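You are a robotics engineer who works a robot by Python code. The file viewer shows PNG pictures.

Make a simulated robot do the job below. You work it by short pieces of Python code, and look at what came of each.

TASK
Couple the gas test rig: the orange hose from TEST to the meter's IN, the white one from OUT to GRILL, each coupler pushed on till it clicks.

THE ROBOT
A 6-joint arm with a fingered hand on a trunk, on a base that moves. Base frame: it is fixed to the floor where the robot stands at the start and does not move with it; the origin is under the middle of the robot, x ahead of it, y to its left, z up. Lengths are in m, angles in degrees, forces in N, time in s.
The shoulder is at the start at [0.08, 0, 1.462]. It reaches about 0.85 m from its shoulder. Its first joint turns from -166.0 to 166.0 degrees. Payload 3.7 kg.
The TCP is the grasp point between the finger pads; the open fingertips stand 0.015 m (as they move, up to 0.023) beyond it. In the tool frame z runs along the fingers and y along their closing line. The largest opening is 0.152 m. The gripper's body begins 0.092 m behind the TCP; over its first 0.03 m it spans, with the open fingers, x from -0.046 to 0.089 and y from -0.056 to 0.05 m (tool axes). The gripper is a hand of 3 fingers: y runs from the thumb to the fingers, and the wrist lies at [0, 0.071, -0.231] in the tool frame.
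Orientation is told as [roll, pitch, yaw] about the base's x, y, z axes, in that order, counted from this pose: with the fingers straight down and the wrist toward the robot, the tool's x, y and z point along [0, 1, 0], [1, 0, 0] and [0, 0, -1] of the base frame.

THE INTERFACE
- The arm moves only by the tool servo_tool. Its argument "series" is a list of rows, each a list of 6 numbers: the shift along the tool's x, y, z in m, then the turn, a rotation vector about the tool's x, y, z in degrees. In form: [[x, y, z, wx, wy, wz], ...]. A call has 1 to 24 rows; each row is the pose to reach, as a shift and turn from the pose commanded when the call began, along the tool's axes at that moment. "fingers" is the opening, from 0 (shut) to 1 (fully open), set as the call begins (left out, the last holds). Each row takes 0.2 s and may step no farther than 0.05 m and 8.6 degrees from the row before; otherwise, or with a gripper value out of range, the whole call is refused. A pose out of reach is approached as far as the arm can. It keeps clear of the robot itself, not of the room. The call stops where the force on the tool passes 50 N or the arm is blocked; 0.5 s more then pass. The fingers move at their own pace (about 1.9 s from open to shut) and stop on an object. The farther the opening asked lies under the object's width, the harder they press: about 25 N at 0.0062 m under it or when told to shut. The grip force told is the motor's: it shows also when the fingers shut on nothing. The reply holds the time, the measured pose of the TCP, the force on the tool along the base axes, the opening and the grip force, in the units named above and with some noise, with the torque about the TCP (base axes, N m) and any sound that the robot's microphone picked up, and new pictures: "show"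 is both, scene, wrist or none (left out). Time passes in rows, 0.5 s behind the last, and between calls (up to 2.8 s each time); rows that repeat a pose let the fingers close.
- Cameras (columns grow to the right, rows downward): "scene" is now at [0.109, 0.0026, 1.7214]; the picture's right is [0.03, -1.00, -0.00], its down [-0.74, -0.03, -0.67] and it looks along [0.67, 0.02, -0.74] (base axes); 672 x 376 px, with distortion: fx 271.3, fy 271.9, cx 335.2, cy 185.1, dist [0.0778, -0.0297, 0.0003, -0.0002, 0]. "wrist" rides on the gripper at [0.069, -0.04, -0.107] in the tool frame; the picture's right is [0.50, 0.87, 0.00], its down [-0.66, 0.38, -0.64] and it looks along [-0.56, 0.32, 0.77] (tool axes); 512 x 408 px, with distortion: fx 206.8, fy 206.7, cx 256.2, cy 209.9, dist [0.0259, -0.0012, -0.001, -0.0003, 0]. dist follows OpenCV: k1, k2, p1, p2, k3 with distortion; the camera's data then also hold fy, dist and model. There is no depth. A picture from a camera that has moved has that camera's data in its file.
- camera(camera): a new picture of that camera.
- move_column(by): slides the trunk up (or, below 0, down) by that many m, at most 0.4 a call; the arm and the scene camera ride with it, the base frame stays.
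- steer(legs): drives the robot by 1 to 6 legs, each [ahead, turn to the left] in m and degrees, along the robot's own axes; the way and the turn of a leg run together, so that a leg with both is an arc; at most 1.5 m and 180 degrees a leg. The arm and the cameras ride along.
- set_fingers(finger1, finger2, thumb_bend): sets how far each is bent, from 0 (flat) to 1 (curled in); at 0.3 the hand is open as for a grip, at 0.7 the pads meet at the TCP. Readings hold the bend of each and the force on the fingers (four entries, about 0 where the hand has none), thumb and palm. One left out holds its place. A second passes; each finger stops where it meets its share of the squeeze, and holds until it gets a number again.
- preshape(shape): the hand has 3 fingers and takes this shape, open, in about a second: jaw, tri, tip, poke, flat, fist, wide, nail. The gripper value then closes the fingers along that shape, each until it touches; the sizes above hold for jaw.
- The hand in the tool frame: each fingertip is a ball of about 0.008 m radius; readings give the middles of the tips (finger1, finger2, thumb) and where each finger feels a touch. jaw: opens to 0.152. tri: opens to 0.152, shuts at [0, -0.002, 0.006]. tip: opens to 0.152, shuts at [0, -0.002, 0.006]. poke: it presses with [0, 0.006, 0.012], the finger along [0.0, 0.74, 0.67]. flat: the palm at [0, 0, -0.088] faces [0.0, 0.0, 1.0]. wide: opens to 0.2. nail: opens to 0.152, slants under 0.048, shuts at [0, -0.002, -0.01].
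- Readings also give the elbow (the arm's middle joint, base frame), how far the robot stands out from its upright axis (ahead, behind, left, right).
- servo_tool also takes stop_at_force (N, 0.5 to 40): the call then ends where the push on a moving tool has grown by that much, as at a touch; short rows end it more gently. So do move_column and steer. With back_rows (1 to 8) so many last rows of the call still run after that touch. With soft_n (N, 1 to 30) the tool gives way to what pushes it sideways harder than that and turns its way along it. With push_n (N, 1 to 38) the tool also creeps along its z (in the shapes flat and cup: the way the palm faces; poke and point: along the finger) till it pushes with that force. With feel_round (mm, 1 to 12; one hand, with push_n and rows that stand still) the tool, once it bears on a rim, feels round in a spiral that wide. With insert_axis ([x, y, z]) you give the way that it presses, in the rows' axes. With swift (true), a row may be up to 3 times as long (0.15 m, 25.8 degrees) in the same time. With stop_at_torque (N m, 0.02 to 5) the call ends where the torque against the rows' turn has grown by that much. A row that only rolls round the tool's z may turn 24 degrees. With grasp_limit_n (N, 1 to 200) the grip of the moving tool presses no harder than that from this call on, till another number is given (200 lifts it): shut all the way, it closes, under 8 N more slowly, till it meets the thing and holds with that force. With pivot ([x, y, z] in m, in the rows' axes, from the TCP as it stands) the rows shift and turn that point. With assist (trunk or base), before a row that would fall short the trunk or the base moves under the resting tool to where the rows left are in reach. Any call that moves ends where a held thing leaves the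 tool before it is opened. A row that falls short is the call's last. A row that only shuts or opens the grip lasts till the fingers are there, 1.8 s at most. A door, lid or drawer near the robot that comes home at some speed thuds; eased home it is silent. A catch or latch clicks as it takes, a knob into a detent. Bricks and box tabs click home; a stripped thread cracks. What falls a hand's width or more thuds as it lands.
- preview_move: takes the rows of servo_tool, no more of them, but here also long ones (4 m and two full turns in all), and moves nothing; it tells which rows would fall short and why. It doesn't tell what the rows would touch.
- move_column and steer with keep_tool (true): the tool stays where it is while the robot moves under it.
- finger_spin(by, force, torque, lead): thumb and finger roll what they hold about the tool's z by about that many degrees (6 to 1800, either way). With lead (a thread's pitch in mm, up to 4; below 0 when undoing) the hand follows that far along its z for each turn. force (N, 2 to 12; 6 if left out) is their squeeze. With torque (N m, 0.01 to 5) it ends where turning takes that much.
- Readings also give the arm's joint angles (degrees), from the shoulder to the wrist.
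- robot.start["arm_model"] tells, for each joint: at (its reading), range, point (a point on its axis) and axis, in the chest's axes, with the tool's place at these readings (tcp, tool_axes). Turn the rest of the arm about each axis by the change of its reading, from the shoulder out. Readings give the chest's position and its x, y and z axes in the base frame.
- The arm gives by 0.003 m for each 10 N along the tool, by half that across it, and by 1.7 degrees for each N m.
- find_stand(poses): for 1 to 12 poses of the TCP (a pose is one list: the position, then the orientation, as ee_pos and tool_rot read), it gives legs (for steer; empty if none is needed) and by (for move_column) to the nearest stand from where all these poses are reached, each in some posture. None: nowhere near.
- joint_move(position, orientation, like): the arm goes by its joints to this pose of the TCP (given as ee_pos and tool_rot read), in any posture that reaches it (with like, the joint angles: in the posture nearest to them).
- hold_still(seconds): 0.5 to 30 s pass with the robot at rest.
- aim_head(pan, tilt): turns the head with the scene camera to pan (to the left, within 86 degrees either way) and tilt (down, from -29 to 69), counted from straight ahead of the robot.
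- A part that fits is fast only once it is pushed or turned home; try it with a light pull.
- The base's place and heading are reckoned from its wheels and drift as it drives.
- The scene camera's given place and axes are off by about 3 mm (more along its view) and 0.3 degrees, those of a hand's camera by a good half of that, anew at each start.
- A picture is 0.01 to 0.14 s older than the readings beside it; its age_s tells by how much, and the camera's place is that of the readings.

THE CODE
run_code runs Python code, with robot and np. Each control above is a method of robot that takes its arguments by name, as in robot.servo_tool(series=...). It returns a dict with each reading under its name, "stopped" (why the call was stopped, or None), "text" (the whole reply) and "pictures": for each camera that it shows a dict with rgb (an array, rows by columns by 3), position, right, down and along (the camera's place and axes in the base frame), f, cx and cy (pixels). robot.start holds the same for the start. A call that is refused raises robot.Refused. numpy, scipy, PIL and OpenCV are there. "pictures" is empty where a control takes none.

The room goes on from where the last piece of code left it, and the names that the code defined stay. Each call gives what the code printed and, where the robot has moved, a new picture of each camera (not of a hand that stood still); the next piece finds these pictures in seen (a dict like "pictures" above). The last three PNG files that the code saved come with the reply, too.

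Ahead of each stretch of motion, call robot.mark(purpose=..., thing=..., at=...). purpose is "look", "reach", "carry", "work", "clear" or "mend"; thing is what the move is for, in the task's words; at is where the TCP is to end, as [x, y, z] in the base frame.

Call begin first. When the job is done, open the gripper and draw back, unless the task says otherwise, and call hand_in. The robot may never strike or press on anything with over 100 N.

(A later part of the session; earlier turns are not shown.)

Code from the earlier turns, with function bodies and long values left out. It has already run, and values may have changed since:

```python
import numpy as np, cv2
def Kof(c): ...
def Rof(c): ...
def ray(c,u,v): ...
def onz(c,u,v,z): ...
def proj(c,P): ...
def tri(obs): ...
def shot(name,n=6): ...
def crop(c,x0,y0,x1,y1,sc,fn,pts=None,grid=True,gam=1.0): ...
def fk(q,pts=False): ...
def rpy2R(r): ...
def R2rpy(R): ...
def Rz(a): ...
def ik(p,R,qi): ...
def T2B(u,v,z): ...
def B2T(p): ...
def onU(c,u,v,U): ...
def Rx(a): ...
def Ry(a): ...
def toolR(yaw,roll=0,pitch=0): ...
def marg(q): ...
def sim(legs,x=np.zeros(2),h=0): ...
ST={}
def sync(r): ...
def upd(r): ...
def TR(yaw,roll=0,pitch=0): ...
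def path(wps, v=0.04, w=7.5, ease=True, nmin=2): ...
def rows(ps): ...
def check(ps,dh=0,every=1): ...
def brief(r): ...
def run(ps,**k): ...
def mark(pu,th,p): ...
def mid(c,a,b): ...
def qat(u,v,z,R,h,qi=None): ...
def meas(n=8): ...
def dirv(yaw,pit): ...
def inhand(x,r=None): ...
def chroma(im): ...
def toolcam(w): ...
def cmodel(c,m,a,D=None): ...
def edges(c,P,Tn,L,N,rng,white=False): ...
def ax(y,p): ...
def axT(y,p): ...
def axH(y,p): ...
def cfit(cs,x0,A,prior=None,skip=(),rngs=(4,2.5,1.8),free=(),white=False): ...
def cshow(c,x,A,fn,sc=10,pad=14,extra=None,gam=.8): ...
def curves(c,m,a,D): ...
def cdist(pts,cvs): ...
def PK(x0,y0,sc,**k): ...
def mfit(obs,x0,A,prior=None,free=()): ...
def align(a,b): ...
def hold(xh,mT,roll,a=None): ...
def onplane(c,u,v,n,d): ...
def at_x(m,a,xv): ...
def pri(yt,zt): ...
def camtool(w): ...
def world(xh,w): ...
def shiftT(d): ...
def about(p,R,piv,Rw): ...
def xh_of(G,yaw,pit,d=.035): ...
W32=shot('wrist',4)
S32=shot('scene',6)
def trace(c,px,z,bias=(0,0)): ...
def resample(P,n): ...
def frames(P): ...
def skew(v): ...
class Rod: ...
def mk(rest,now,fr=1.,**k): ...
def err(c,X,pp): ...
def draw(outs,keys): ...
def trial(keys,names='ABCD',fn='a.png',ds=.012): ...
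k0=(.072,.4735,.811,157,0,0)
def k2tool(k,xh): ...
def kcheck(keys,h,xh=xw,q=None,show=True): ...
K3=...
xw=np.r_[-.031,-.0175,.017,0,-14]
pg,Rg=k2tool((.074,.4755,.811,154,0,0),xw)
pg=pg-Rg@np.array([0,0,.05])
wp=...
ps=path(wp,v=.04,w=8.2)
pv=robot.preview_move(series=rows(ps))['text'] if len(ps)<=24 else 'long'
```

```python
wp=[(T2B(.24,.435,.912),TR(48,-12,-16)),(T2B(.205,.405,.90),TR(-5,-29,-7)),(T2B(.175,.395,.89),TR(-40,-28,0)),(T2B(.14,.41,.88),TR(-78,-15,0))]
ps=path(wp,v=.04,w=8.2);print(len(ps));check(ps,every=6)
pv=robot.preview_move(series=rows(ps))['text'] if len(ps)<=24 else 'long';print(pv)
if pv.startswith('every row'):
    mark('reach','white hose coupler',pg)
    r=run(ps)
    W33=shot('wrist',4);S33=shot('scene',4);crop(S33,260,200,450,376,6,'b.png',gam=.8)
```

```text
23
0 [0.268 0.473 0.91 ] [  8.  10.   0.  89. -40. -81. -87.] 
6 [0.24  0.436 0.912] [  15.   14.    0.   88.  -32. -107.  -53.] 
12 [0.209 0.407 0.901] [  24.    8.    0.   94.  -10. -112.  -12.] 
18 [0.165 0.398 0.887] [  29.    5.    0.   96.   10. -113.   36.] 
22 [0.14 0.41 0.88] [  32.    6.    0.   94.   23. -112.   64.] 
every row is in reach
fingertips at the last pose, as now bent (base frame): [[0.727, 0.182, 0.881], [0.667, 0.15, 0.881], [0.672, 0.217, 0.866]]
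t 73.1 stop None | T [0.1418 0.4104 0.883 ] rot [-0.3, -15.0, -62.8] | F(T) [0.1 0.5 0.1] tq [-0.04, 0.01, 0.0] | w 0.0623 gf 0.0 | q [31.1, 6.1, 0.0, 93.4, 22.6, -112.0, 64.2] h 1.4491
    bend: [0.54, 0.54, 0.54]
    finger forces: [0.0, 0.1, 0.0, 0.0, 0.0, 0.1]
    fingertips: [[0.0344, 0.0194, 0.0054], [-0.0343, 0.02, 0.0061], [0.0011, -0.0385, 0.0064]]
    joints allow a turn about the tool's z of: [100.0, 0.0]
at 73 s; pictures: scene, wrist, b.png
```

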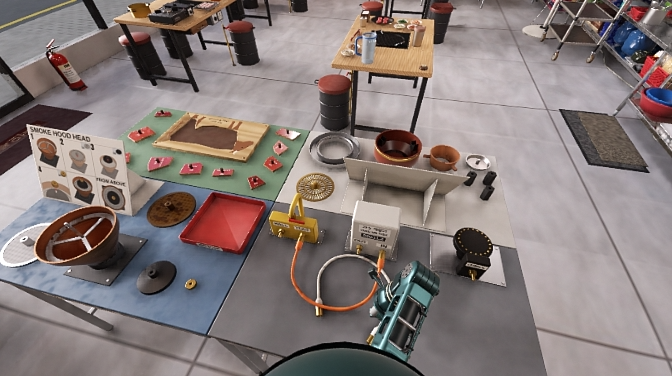

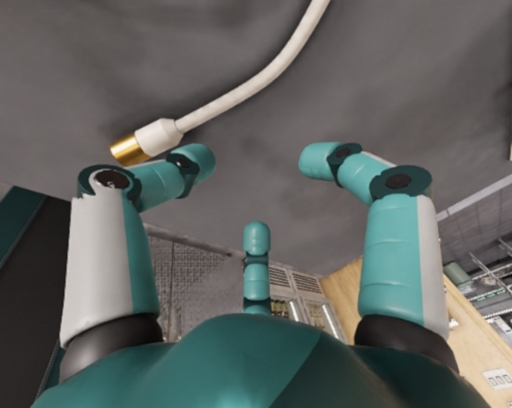

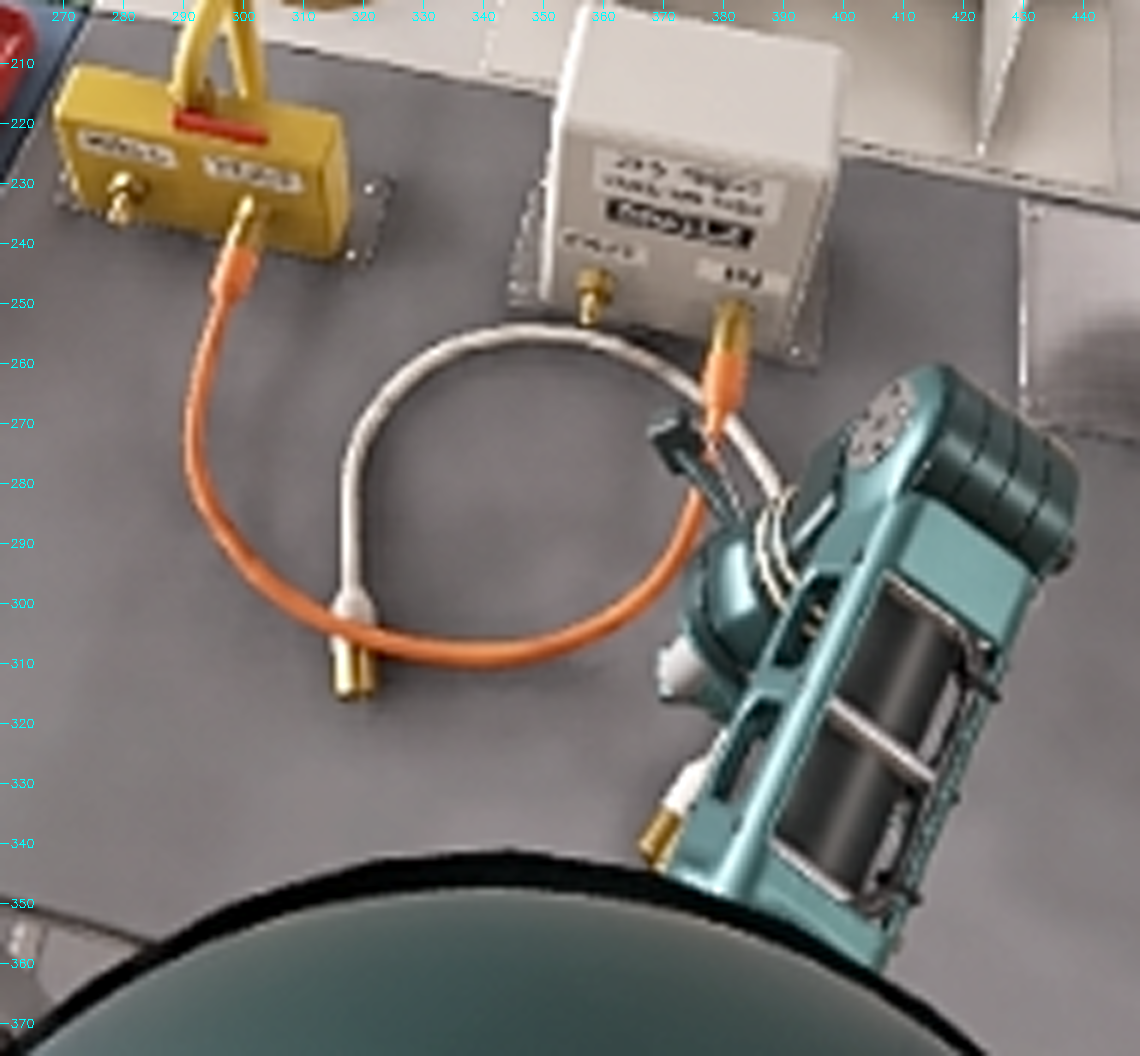

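```python
crop(W33,100,100,200,180,12,'a.png',gam=1.)
```

```text
at 73 s; pictures: a.png
```

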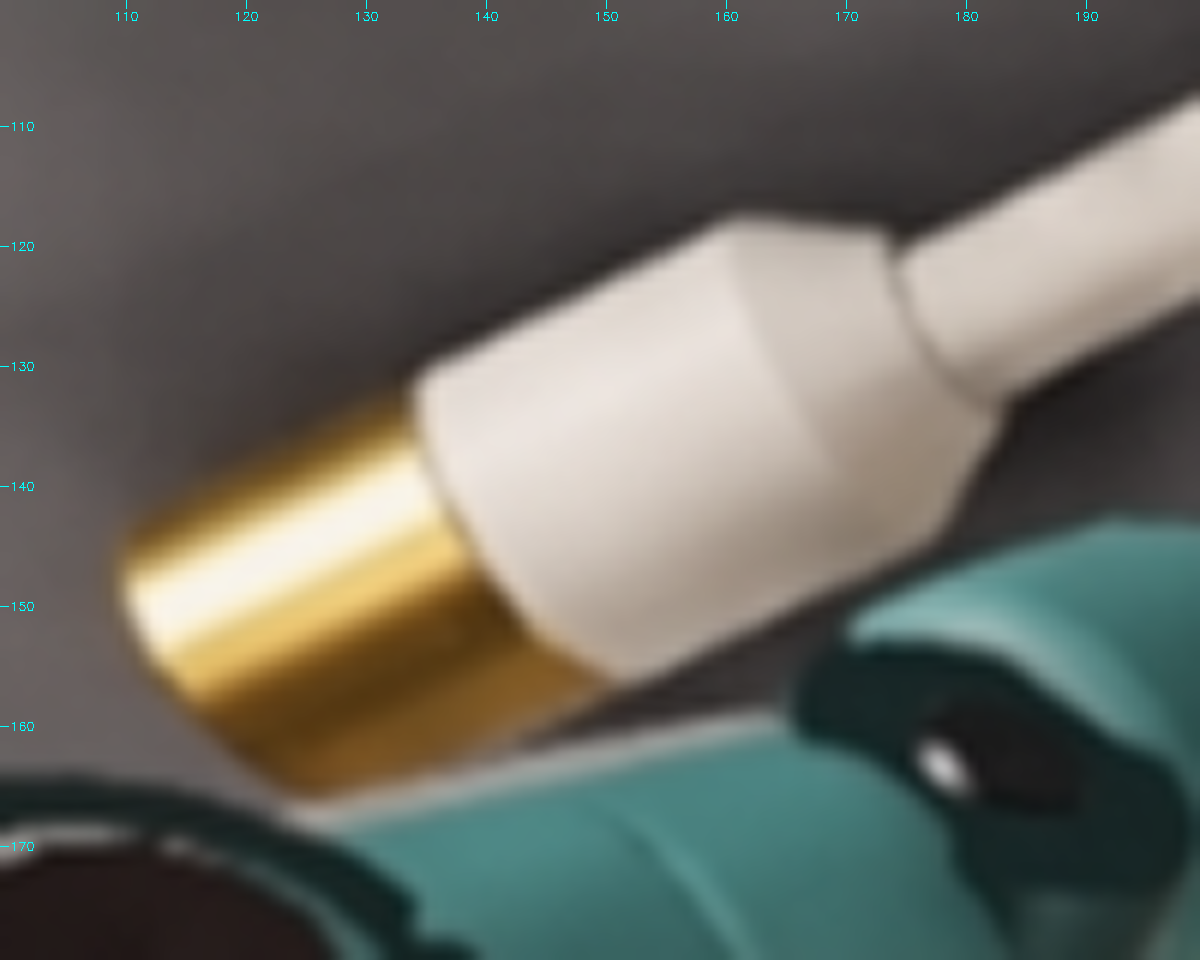

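```python
k33=PK(100,100,12,m=[(115,570),(135,635),(180,700),(235,760),(290,797)],j=[(415,395),(435,480),(480,565),(540,635),(605,678)],c=[(728,250),(760,350),(810,450)],r=[(893,255),(910,315),(945,375),(990,403)],b=[(450,358),(570,298),(700,232),(660,668),(780,612),(900,555)],s=[(160,513),(260,452),(370,400),(560,708),(490,738)])
xo=mfit([(W33,k33)],np.r_[T2B(.074,.4755,.811),154,0],axT)
xo=mfit([(W33,k33)],xo,axT,prior=lambda m,a:[(m[2]-.81)*3000,a[2]*200])
m=B2T(xo[:3]);xw=np.r_[-.031,-.0175,.017,0,-14]
g,Rg=k2tool((m[0],m[1],.8113,xo[3],0,0),xw);pg=g-Rg@np.array([0,0,.028]);print(B2T(g),B2T(pg))
ST['p'],ST['R']=camtool(W33)
ps=path([(pg,Rg)],v=.02,w=7);check(ps,every=3)
pv=robot.preview_move(series=rows(ps))['text'];print(pv)
if pv.startswith('every row'):
    mark('reach','white hose coupler',g)
    r=run(ps)
    r=robot.set_fingers(finger1=.69,finger2=.69,thumb_bend=.52);upd(r);brief(r)
    W34=shot('wrist',4);crop(W34,185,120,285,225,10,'a.png')
```

```text
mouth [0.0743 0.4779 0.8064] yaw 153.6 pitch -1.9 [] rms 0.29
mouth [0.0758 0.4782 0.8099] yaw 153.8 pitch -0.0 [] rms 0.56
[0.0987 0.4474 0.8203] [0.1048 0.4444 0.8475]
0 [0.138 0.412 0.879] [  32.    6.    0.   93.   24. -112.   66.] 
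3 [0.123 0.427 0.864] [  35.    7.    0.   87.   32. -108.   81.] 
6 [0.107 0.442 0.85 ] [  39.    7.    0.   82.   39. -102.   94.] 
7 [0.105 0.444 0.847] [  40.    7.    0.   81.   40. -101.   96.] 
every row is in reach
fingertips at the last pose, as now bent (base frame): [[0.672, 0.184, 0.834], [0.607, 0.196, 0.85], [0.651, 0.248, 0.842]]
t 75.1 stop None | T [0.1042 0.4446 0.8484] rot [-14.0, 0.1, -101.6] | F(T) [0.  0.4 0.4] tq [0.01, 0.0, 0.03] | w 0.0623 gf 0.1 | q [40.0, 6.5, 0.0, 81.7, 40.4, -100.9, 96.0] h 1.4491
    bend: [0.54, 0.54, 0.54]
    finger forces: [0.0, 0.1, 0.0, 0.0, 0.0, 0.0]
    fingertips: [[0.0344, 0.0194, 0.0054], [-0.0343, 0.02, 0.0061], [0.0011, -0.0385, 0.0064]]
    joints allow a turn about the tool's z of: [70.0, -30.0]
t 76.4 stop None | T [0.1042 0.4445 0.8485] rot [-13.9, 0.1, -101.5] | F(T) [ 0.8 -0.2 -0.9] tq [-0.02, 0.04, 0.03] | w 0.0339 gf 0.0 | q [40.0, 6.4, 0.0, 81.8, 40.3, -100.9, 95.9] h 1.4491
    mean force: [-0.01, -0.14, -0.1]
    bend: [0.68, 0.68, 0.52]
    finger forces: [0.1, 0.1, 0.0, 0.0, 0.1, 0.0]
    fingertips: [[0.0098, 0.0062, 0.0075], [-0.0092, 0.0049, 0.0076], [-0.0003, -0.0421, 0.0065]]
at 76 s; pictures: scene, wrist, a.png
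```

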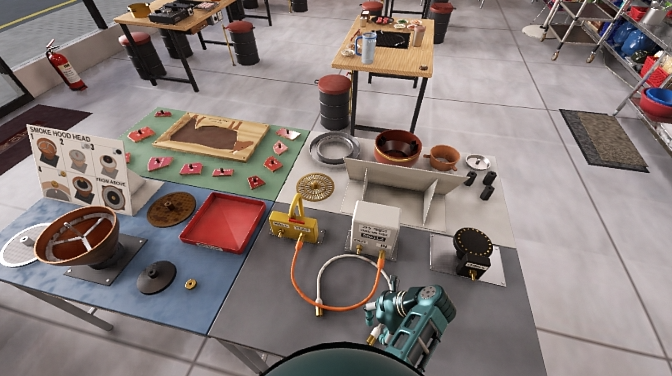

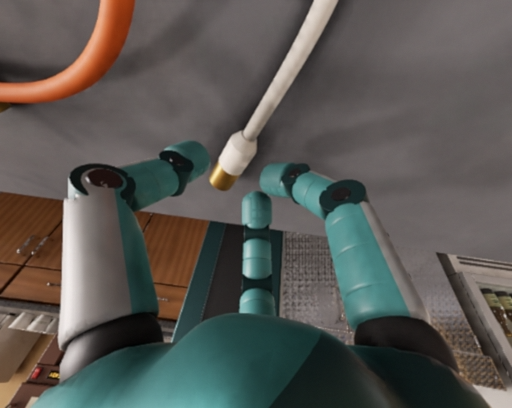

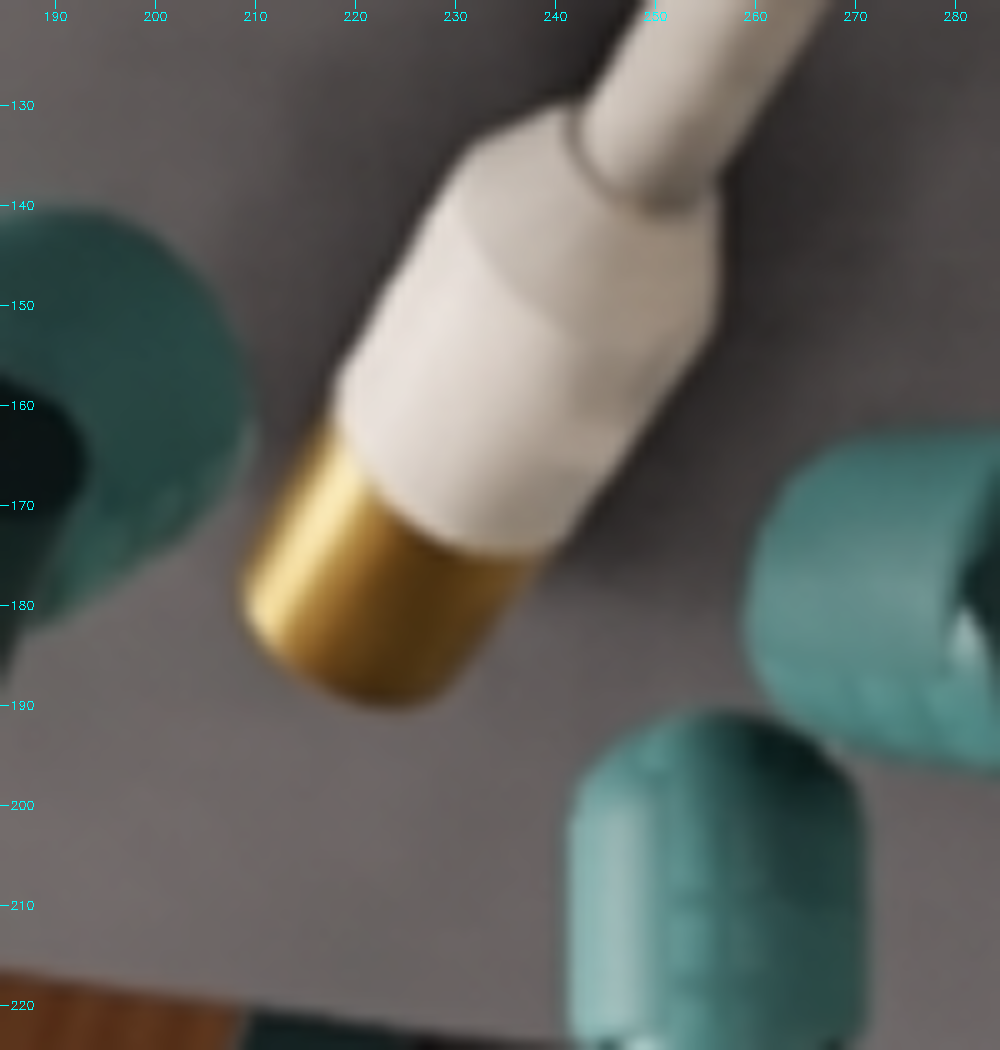

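```python
k34=PK(185,120,10,m=[(243,590),(260,640),(310,688),(375,710),(430,703)],j=[(335,400),(355,460),(405,520),(470,552),(545,552)],c=[(455,210),(500,280),(570,330),(640,350)],r=[(572,115),(580,160),(615,198),(665,213),(705,195)],b=[(445,185),(395,275),(345,370),(700,360),(635,445),(570,530)],s=[(315,435),(280,495),(250,555),(520,595),(485,640),(455,680)])
mfit([(W34,k34)],xo,axT);mfit([(W33,k33),(W34,k34)],xo,axT)
xo=mfit([(W34,k34)],xo,axT,prior=lambda m,a:[(m[2]-.8095)*3000,a[2]*200])
pt,Rt=camtool(W34);a=axT(*xo[3:5]);print(B2T(pt),Rt.T@(xo[:3]-pt),Rt.T@a)
```

```text
mouth [0.0747 0.4797 0.8084] yaw 153.1 pitch 0.2 [] rms 0.25
mouth [0.0767 0.4785 0.8098] yaw 153.8 pitch -2.0 [] rms 0.52
mouth [0.0757 0.4793 0.8095] yaw 153.2 pitch -0.0 [] rms 0.27
[0.1033 0.4442 0.8475] [-0.03   -0.0192  0.0467] [-0.9703 -0.0078  0.2417]
at 76 s; pictures: none, as the robot has not moved
```

```python
R=ST['R'];p0=ST['p'].copy()
ps=[(p0+R@np.array(d),R) for d in[(.0003,-.0005,.004),(.0008,-.001,.011),(.001,-.0015,.018),(.001,-.002,.024),(.001,-.0042,.028)]]
mark('reach','white hose coupler',ps[-1][0])
r=run(ps,stop_at_force=4)
if not r['stopped']:
    r=robot.set_fingers(thumb_bend=.72);upd(r);brief(r)
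W35=shot('wrist',4);crop(W35,185,135,285,240,10,'a.png')
```

```text
t 77.9 stop None | T [0.1009 0.4526 0.8202] rot [-14.0, 0.1, -101.3] | F(T) [-0.1 -0.7 -0.3] tq [-0.02, 0.01, 0.03] | w 0.0336 gf 0.1 | q [39.0, 6.4, 0.0, 75.8, 39.9, -95.8, 92.7] h 1.4491
    bend: [0.69, 0.69, 0.52]
    finger forces: [0.2, 0.0, 0.1, 0.0, 0.1, 0.0]
    fingertips: [[0.0095, 0.0047, 0.0057], [-0.0092, 0.0049, 0.0076], [-0.0003, -0.0421, 0.0065]]
    joints allow a turn about the tool's z of: [70.0, -40.0]
t 79.2 stop None | T [0.1001 0.453  0.8219] rot [-13.9, 0.2, -101.4] | F(T) [-0.1  0.4  2.3] tq [0.06, 0.0, 0.0] | w 0.0182 gf 15.6 | q [39.1, 6.4, 0.0, 75.9, 40.0, -95.9, 92.7] h 1.4491
    mean force: [0.2, 0.11, 0.65]
    bend: [0.68, 0.68, 0.66]
    finger forces: [9.6, 5.8, 0.0, 0.0, 16.1, 0.0]
    fingertips: [[0.0092, 0.0058, 0.0073], [-0.0097, 0.0059, 0.0058], [0.0, -0.0254, 0.0107]]
    touch: [[0.0098, 0.0004, 0.0085], [-0.0096, 0.0009, 0.0108], [-0.0005, -0.02, 0.0102]]
at 79 s; pictures: scene, wrist, a.png
```

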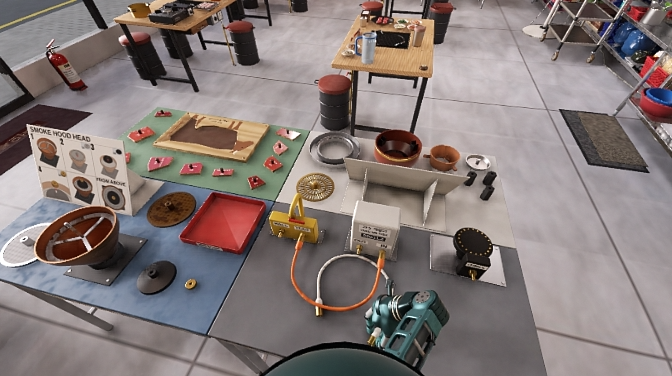

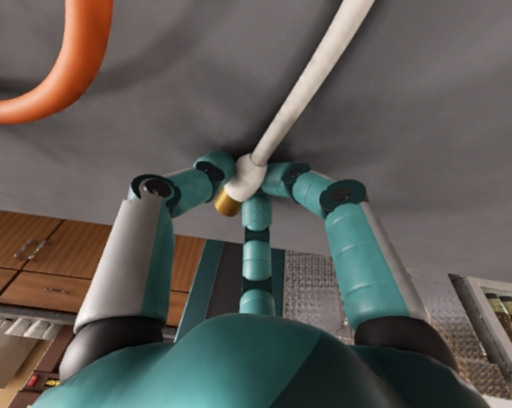

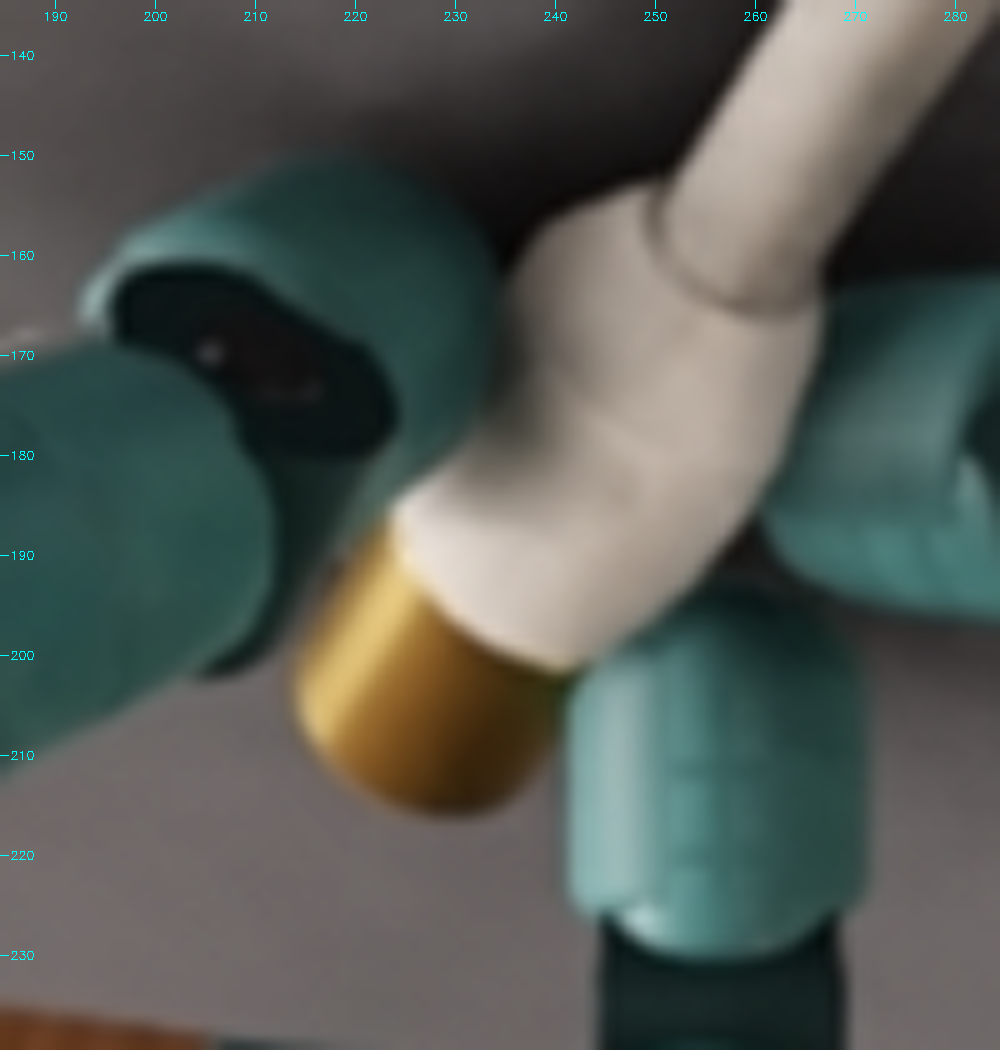

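```python
k35=PK(185,135,10,m=[(293,690),(315,745),(370,795),(440,817),(505,805)],j=[(393,520),(415,570),(465,630),(530,665),(575,668)],r=[(655,195),(660,245),(700,295),(760,318),(805,305)],b=[(740,530),(690,585),(640,630),(520,265)],s=[(360,545),(325,610),(300,660),(555,740),(530,780)])
x35=mfit([(toolcam(W35),k35)],np.r_[-.031,-.01,.018,0,-14],axH);print(world(x35,W35))
a=axH(*x35[3:5]);print([at_x(x35[:3],a,xv).round(4) for xv in(.0095,0,-.0095)])
xw=x35.copy()
m,ang=world(x35,W35);k0=(*m,ang[0],0,0)
K4=[k0,(.082,.465,.86,160,0,0),(.15,.28,.885,203,8,17),(.21,.13,1.0,243,26,27),(.26,.11,1.2,262,50,27),(.29,.14,1.36,282,66,17),(.30,.25,1.38,355,65,0),(.29,.42,1.22,365,45,0),(.27,.53,1.03,362,18,0),(.29,.553,.86,360,0,0)]
kcheck(K4,1.449,xw,ST['r']['joint angles'])
```

```text
mouth [-0.0318 -0.0093  0.0214] yaw 1.7 pitch -13.4 [] rms 0.38
(array([0.0723, 0.4751, 0.8064]), array([155.3864,   0.5218]))
[array([ 0.0095, -0.0106,  0.0116]), array([ 0.    , -0.0103,  0.0138]), array([-0.0095, -0.01  ,  0.0161])]
[  0.0723   0.4751   0.8064 155.3864   0.       0.    ] [ 39.   6.   0.  76.  40. -96.  93.] min q6 -96 
[  0.082   0.465   0.86  160.      0.      0.   ] [  39.    8.    0.   86.   40. -107.   97.] min q6 -107 
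[  0.15    0.28    0.885 203.      8.     17.   ] [  36.   35.    0.   48.    4. -112.   53.] min q6 -115 
[  0.21   0.13   1.   243.    26.    27.  ] [  36.   33.    0.   65.  -37. -111.    4.] min q6 -115 ERR 0.002
[  0.26   0.11   1.2  262.    50.    27.  ] [  31.   34.    0.   88.  -66. -108.  -27.] min q6 -114 
[  0.29   0.14   1.36 282.    66.    17.  ] [ 27.  38.   0. 103. -79. -98. -50.] min q6 -107 
[  0.3    0.25   1.38 355.    65.     0.  ] [ 47.  26.   0. 140. -10. -86. -94.] min q6 -93 
[  0.29   0.42   1.22 365.    45.     0.  ] [ 20.   6.   0. 145. -28. -90. -96.] min q6 -90 
[  0.27   0.53   1.03 362.    18.     0.  ] [  -6.    4.    0.  120.  -48. -102.  -81.] min q6 -102 
[  0.29    0.553   0.86  360.      0.      0.   ] [ -6.  16.   0.  74. -42. -93. -67.] min q6 -101
at 79 s; pictures: none, as the robot has not moved
```

```python
K4=[k0,(.085,.46,.858,160,0,3),(.15,.28,.88,203,8,19),(.215,.125,.995,243,27,29),(.26,.11,1.2,262,51,28),(.29,.14,1.36,282,66,17),(.30,.25,1.38,355,65,0),(.29,.42,1.22,365,45,0),(.27,.53,1.03,362,18,0),(.29,.553,.86,360,0,0)]
def kgo(keys,xh,v=.025,w=5,what='white hose coupler to OUT',**k):
    ps=path([k2tool(k_,xh) for k_ in keys],v=v,w=w);print(len(ps));check(ps,every=6)
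    pv=robot.preview_move(series=rows(ps))['text'];print(pv.split('\n')[0])
    if not pv.startswith('every row'): return None
    mark('carry',what,ps[-1][0]);return run(ps,**k)
r=kgo(K4[1:3],xw)
if r: W36=shot('wrist',4);S36=shot('scene',4);crop(W36,185,135,285,240,10,'a.png');crop(S36,270,200,540,376,5,'b.png',gam=.8)
```

```text
13
0 [0.104 0.449 0.834] [ 39.   7.   0.  79.  39. -99.  94.] 
6 [0.145 0.394 0.886] [  34.   18.    0.   75.   25. -114.   83.] 
12 [0.187 0.29  0.891] [  35.   33.    0.   50.    3. -111.   53.] 
every row is in reach
t 82.3 stop None | T [0.1862 0.2917 0.8914] rot [-21.3, -19.0, -50.9] | F(T) [0.3 0.7 0. ] tq [-0.02, 0.04, -0.01] | w 0.0181 gf 15.3 | q [34.7, 32.9, 0.0, 50.5, 2.8, -111.1, 53.3] h 1.4491
    bend: [0.68, 0.68, 0.66]
    finger forces: [8.8, 6.3, 0.1, 0.1, 15.3, 0.1]
    fingertips: [[0.0092, 0.0058, 0.0073], [-0.0097, 0.0059, 0.0058], [0.0, -0.0254, 0.0107]]
    touch: [[0.0098, -0.0002, 0.0082], [-0.0102, 0.0008, 0.0109], [0.0003, -0.0198, 0.0116]]
    joints allow a turn about the tool's z of: [120.0, -40.0]
at 82 s; pictures: scene, wrist, a.png, b.png
```

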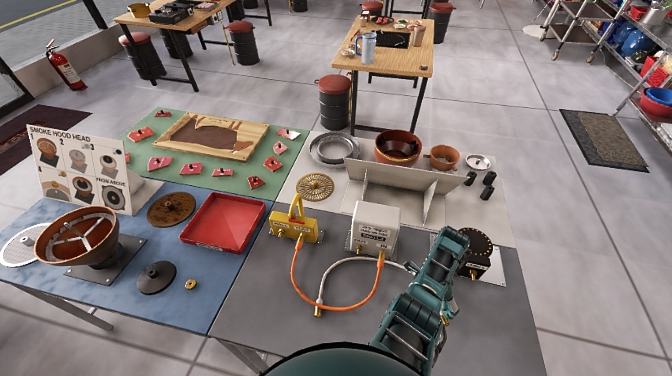

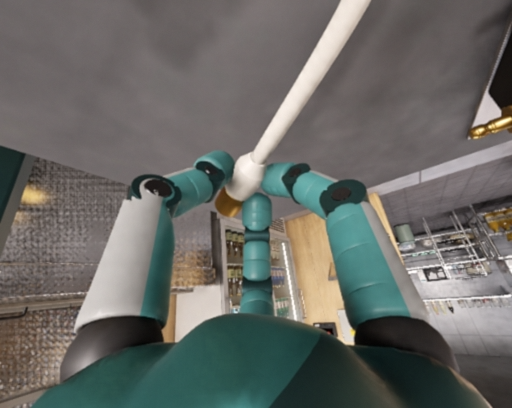

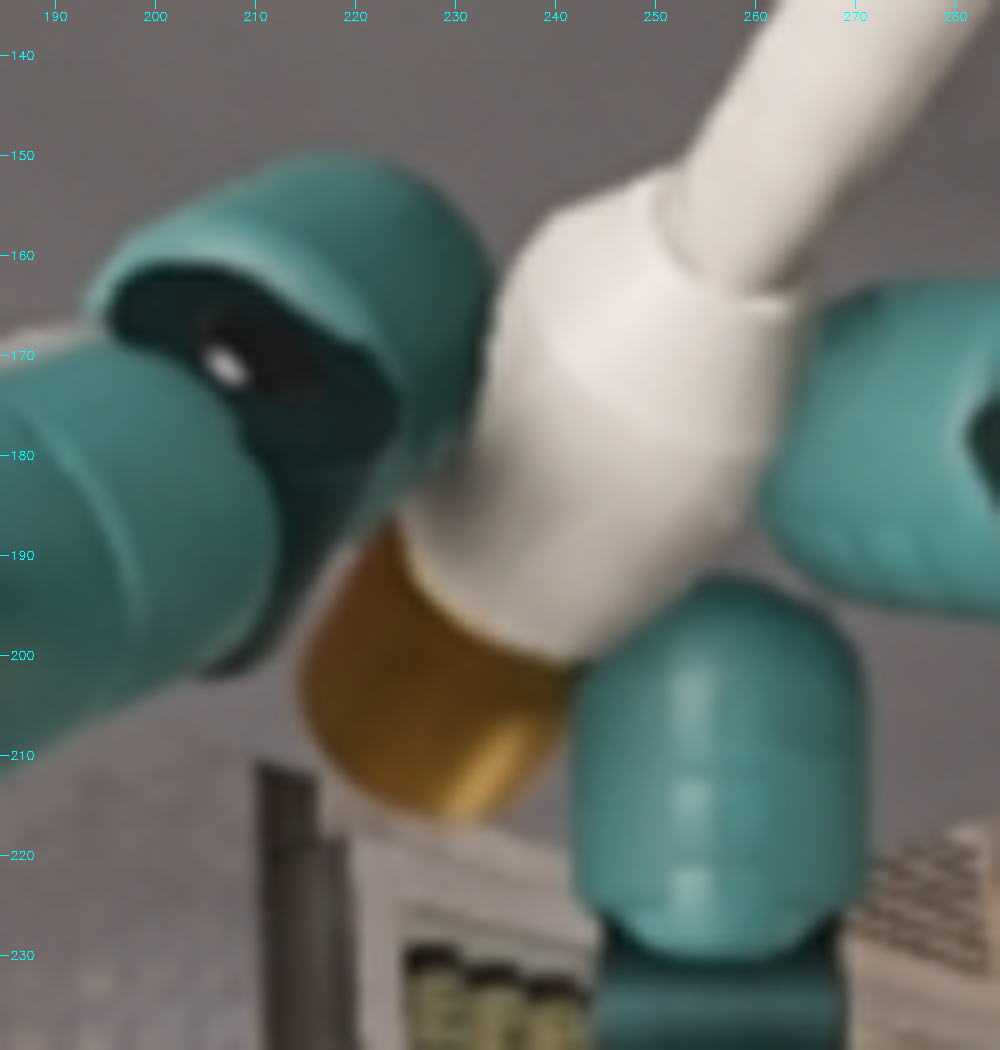

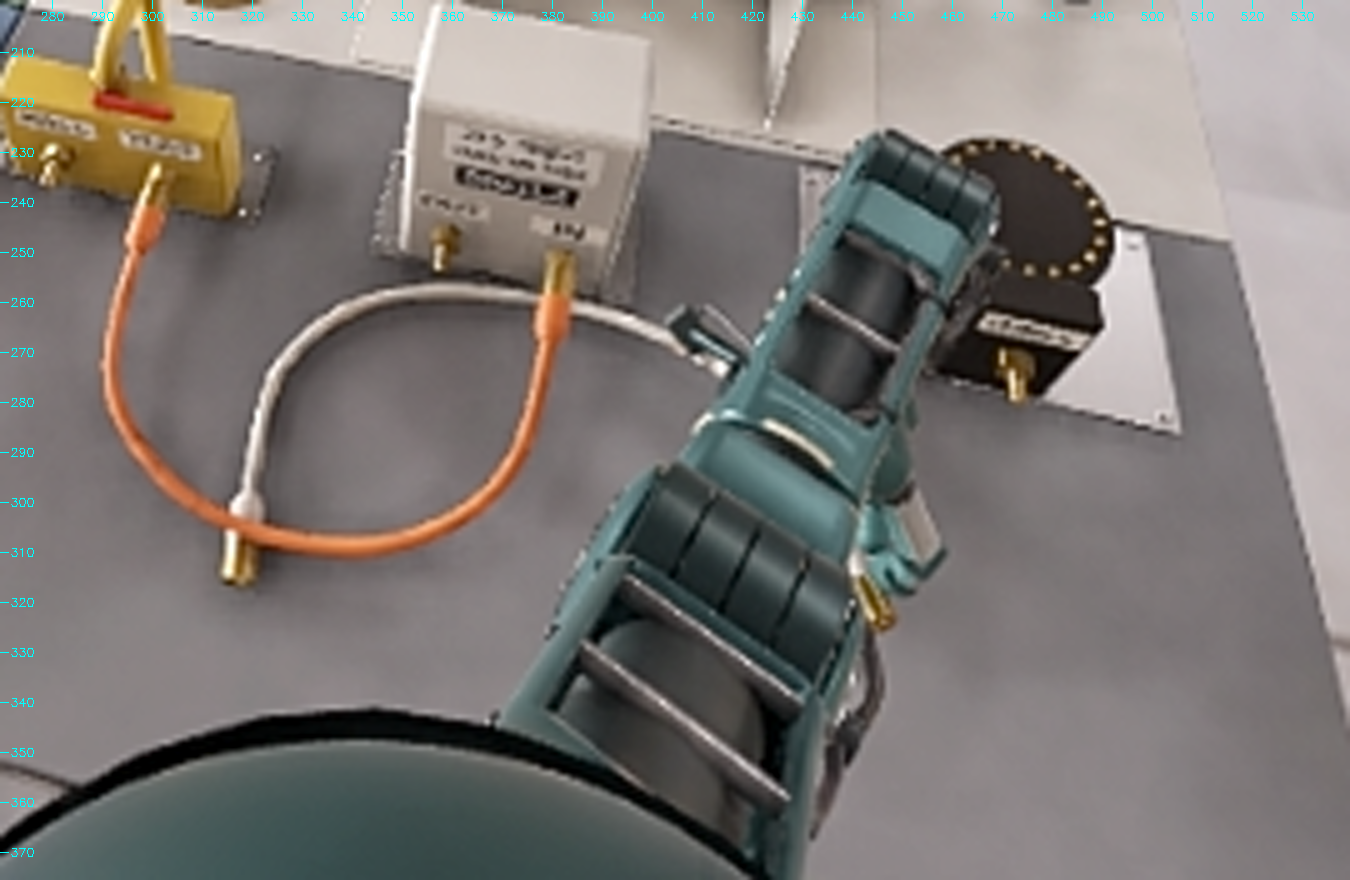

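```python
r=kgo(K4[3:5],xw,v=.025,w=5)
if r: W37=shot('wrist',4);S37=shot('scene',4);crop(W37,185,135,285,240,7,'a.png');crop(S37,270,170,570,376,4,'b.png',gam=.8)
```

```text
19
0 [0.189 0.28  0.893] [  35.   34.    0.   48.    0. -110.   51.] 
6 [0.218 0.184 0.946] [  37.   37.    0.   50.  -24. -108.   23.] 
12 [0.247 0.153 1.039] [  34.   32.    0.   70.  -46. -109.   -2.] 
18 [0.268 0.145 1.183] [  31.   32.    0.   89.  -66. -106.  -27.] 
every row is in reach
t 86.5 stop None | T [0.2645 0.1454 1.183 ] rot [-67.6, -19.1, 28.2] | F(T) [-0.3  0.3 -0.6] tq [0.07, -0.03, -0.05] | w 0.0181 gf 15.4 | q [31.4, 32.1, 0.0, 90.3, -65.8, -106.9, -27.0] h 1.4491
    bend: [0.68, 0.68, 0.66]
    finger forces: [9.2, 5.8, 0.1, 0.0, 15.1, 0.0]
    fingertips: [[0.0092, 0.0058, 0.0073], [-0.0097, 0.0059, 0.0058], [0.0, -0.0254, 0.0107]]
    touch: [[0.0103, -0.0005, 0.0076], [-0.0097, 0.001, 0.0106], [-0.0002, -0.0204, 0.0123]]
    joints allow a turn about the tool's z of: [200.0, -140.0]
at 86 s; pictures: scene, wrist, a.png, b.png
```

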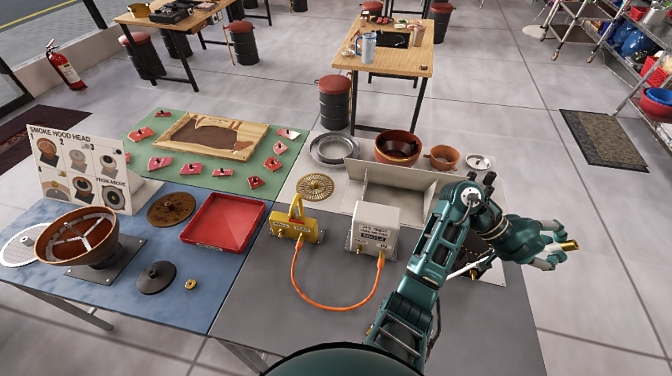

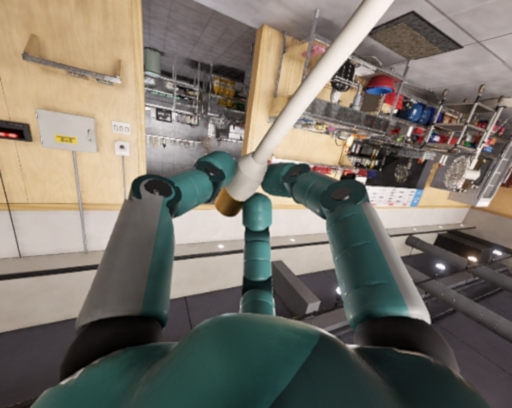

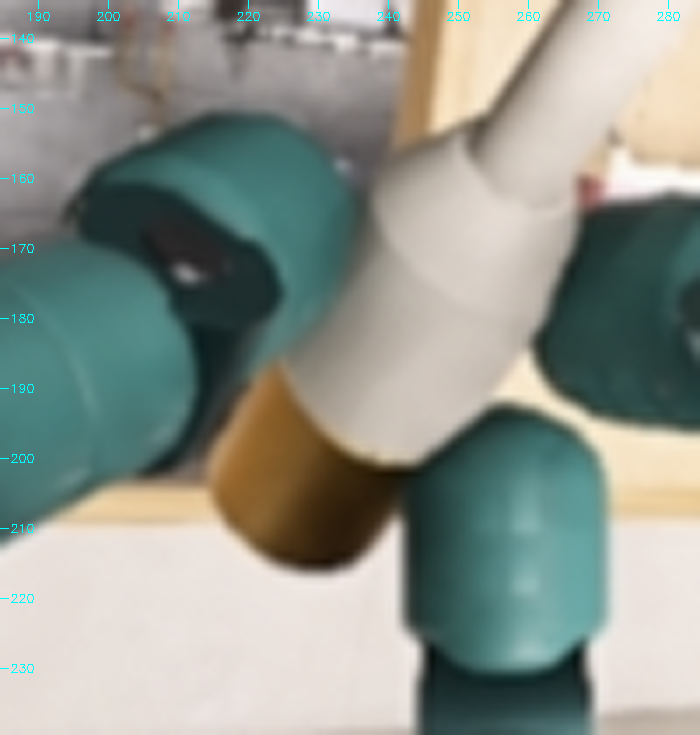

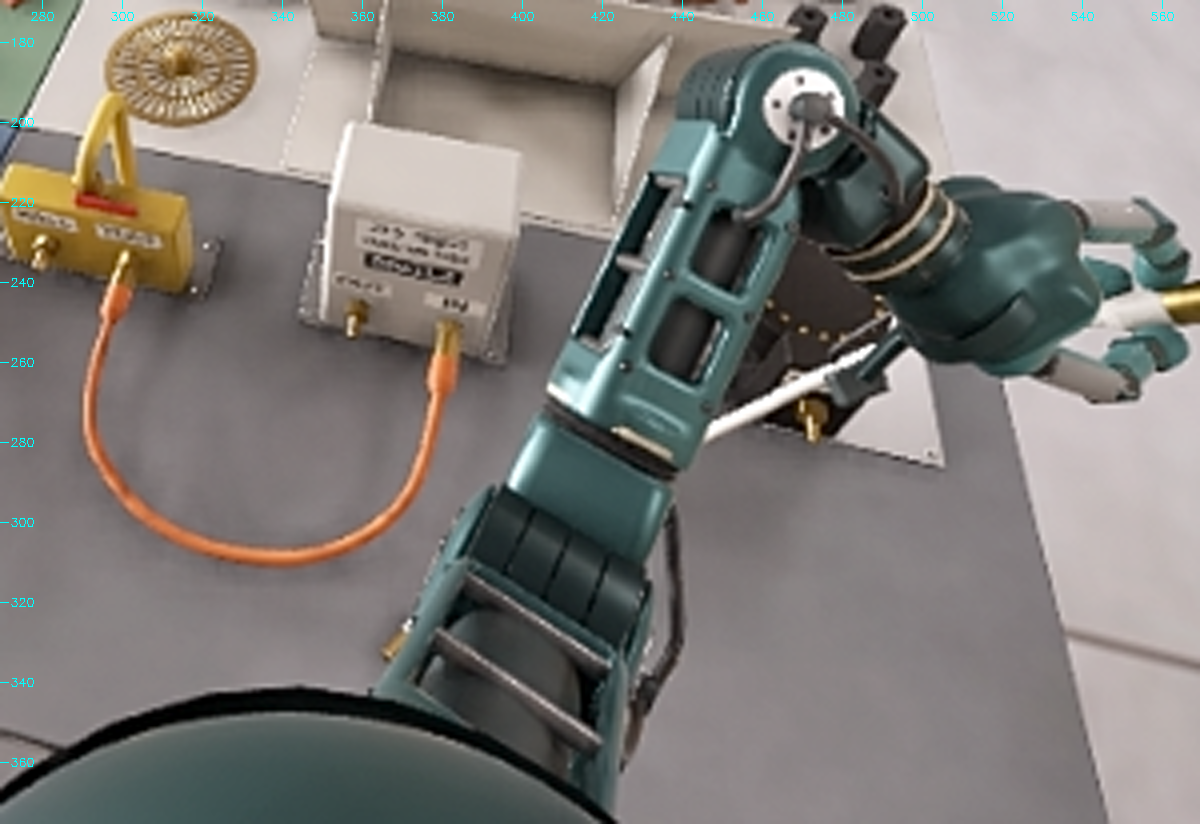

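```python
r=kgo(K4[5:7],xw,v=.026,w=5)
if r: W38=shot('wrist',4);S38=shot('scene',4);crop(W38,185,135,285,240,7,'a.png');crop(S38,270,120,620,376,4,'b.png',gam=.8)
```

```text
19
0 [0.27  0.146 1.199] [  31.   33.    0.   91.  -67. -106.  -30.] 
6 [0.29  0.172 1.335] [ 27.  37.   0. 105. -78. -96. -52.] 
12 [0.29  0.213 1.349] [ 34.  29.   0. 128. -48. -85. -76.] 
18 [0.274 0.263 1.353] [ 47.  26.   0. 140. -10. -86. -94.] 
every row is in reach
t 90.8 stop None | T [0.2725 0.2623 1.3552] rot [-78.7, -1.5, 99.1] | F(T) [-1.2  0.9 -2.5] tq [0.05, -0.03, -0.01] | w 0.0182 gf 14.6 | q [47.0, 25.4, 0.0, 140.4, -10.2, -85.6, -93.6] h 1.4491
    bend: [0.68, 0.69, 0.66]
    finger forces: [9.3, 5.7, 0.0, 0.0, 14.6, 0.0]
    fingertips: [[0.0092, 0.0058, 0.0073], [-0.0097, 0.0059, 0.0058], [0.0, -0.0254, 0.0107]]
    touch: [[0.0104, 0.0012, 0.0072], [-0.0097, 0.0018, 0.0114], [0.0004, -0.0196, 0.0113]]
    joints allow a turn about the tool's z of: [30.0, -60.0]
at 91 s; pictures: scene, wrist, a.png, b.png
```

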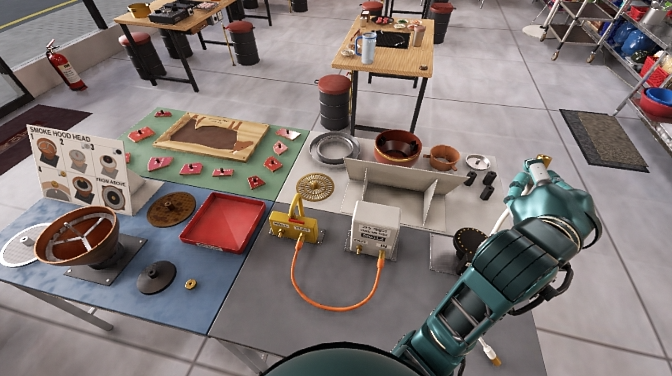

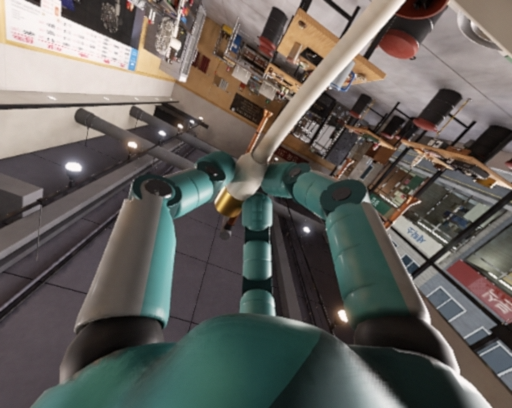

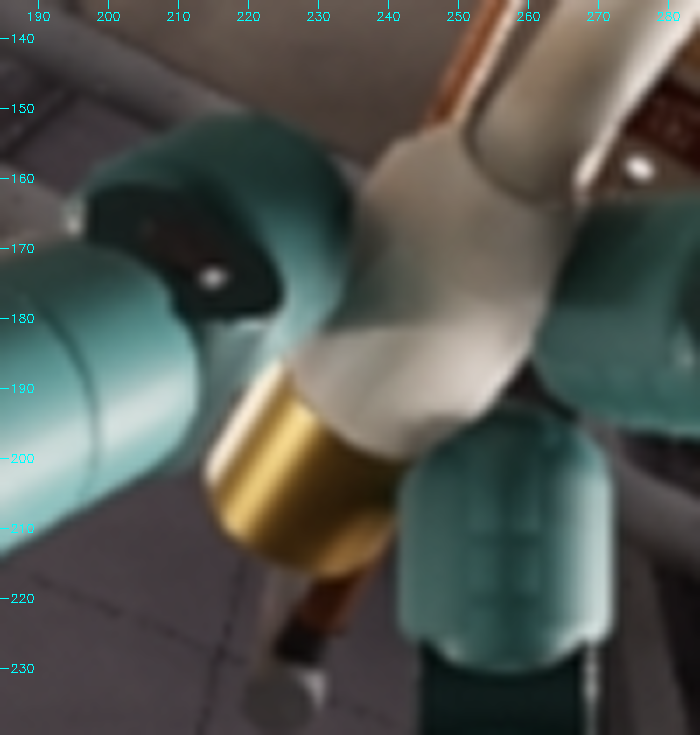

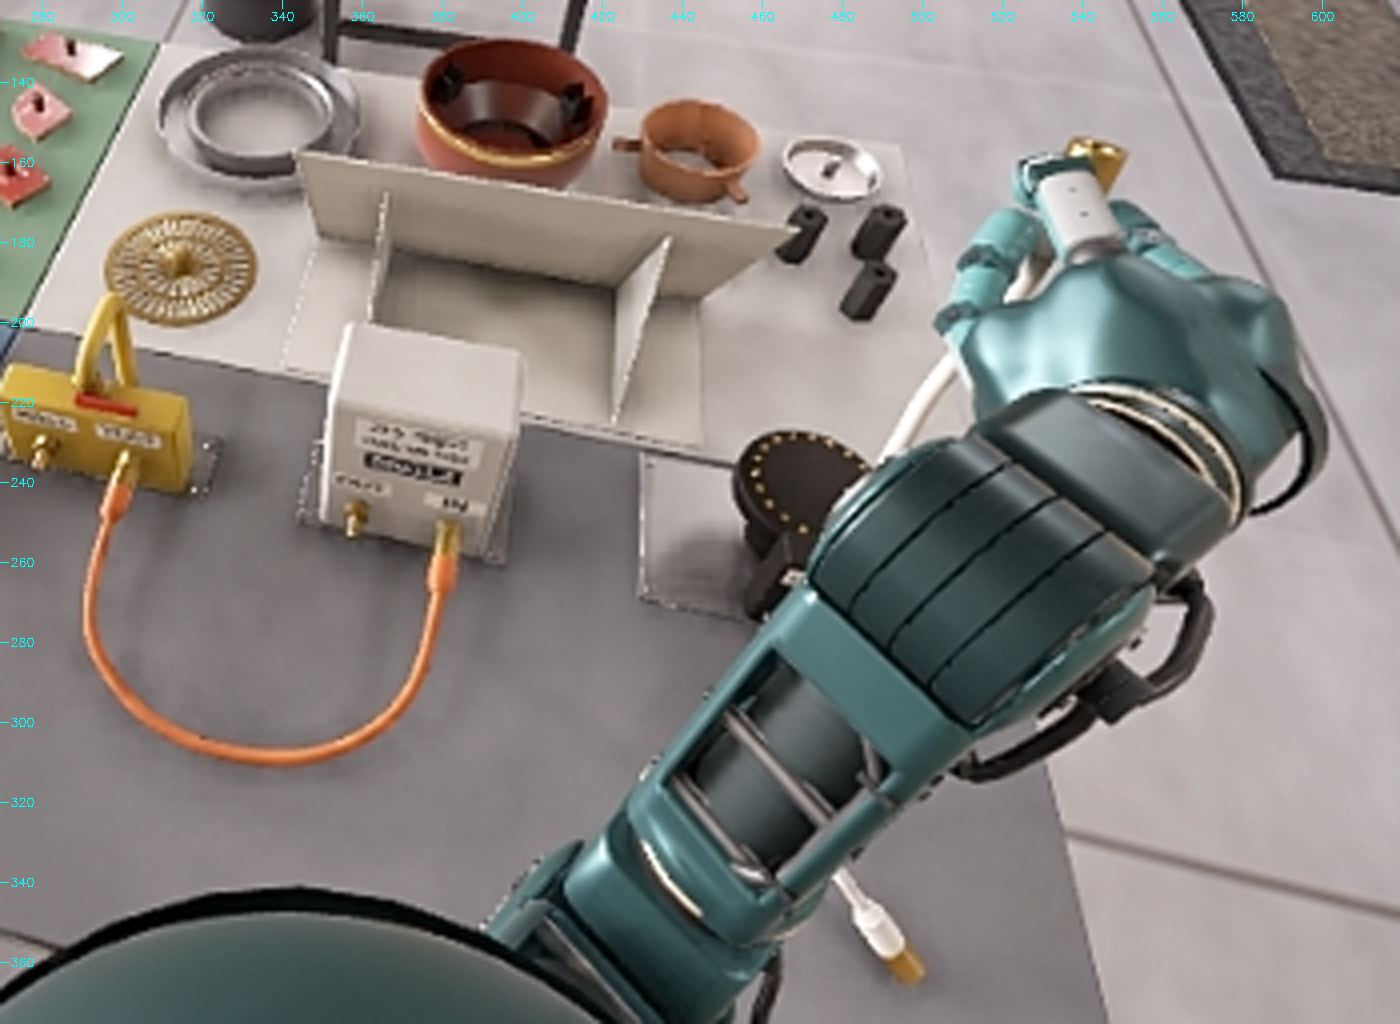

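```python
r=kgo([(.29,.42,1.22,372,45,0),(.275,.535,1.02,368,17,0)],xw,v=.028,w=5)
if r: W39=shot('wrist',4);S39=shot('scene',4);crop(W39,185,135,285,240,7,'a.png');crop(S39,270,200,560,376,5,'b.png',gam=.8)
```

```text
17
0 [0.272 0.274 1.345] [ 46.  25.   0. 141. -10. -86. -95.] 
6 [0.258 0.396 1.236] [  32.   10.    0.  146.  -14.  -88. -102.] 
12 [0.244 0.493 1.107] [  7.   2.   0. 135. -36. -92. -94.] 
16 [0.236 0.54  1.022] [ -4.   3.   0. 120. -44. -97. -86.] 
every row is in reach
t 94.6 stop None | T [0.2368 0.5396 1.0236] rot [-30.8, -0.4, 111.2] | F(T) [ 0.  -0.6 -0.5] tq [0.04, -0.02, -0.05] | w 0.0181 gf 14.6 | q [-4.6, 3.1, 0.0, 119.6, -44.3, -97.0, -85.2] h 1.4491
    bend: [0.68, 0.69, 0.66]
    finger forces: [9.1, 5.9, 0.1, 0.0, 14.4, 0.0]
    fingertips: [[0.0092, 0.0058, 0.0073], [-0.0097, 0.0059, 0.0058], [0.0, -0.0254, 0.0107]]
    touch: [[0.0103, 0.0014, 0.0074], [-0.0097, 0.0018, 0.0108], [-0.0002, -0.0202, 0.0116]]
    joints allow a turn about the tool's z of: [20.0, -80.0]
at 95 s; pictures: scene, wrist, a.png, b.png
```

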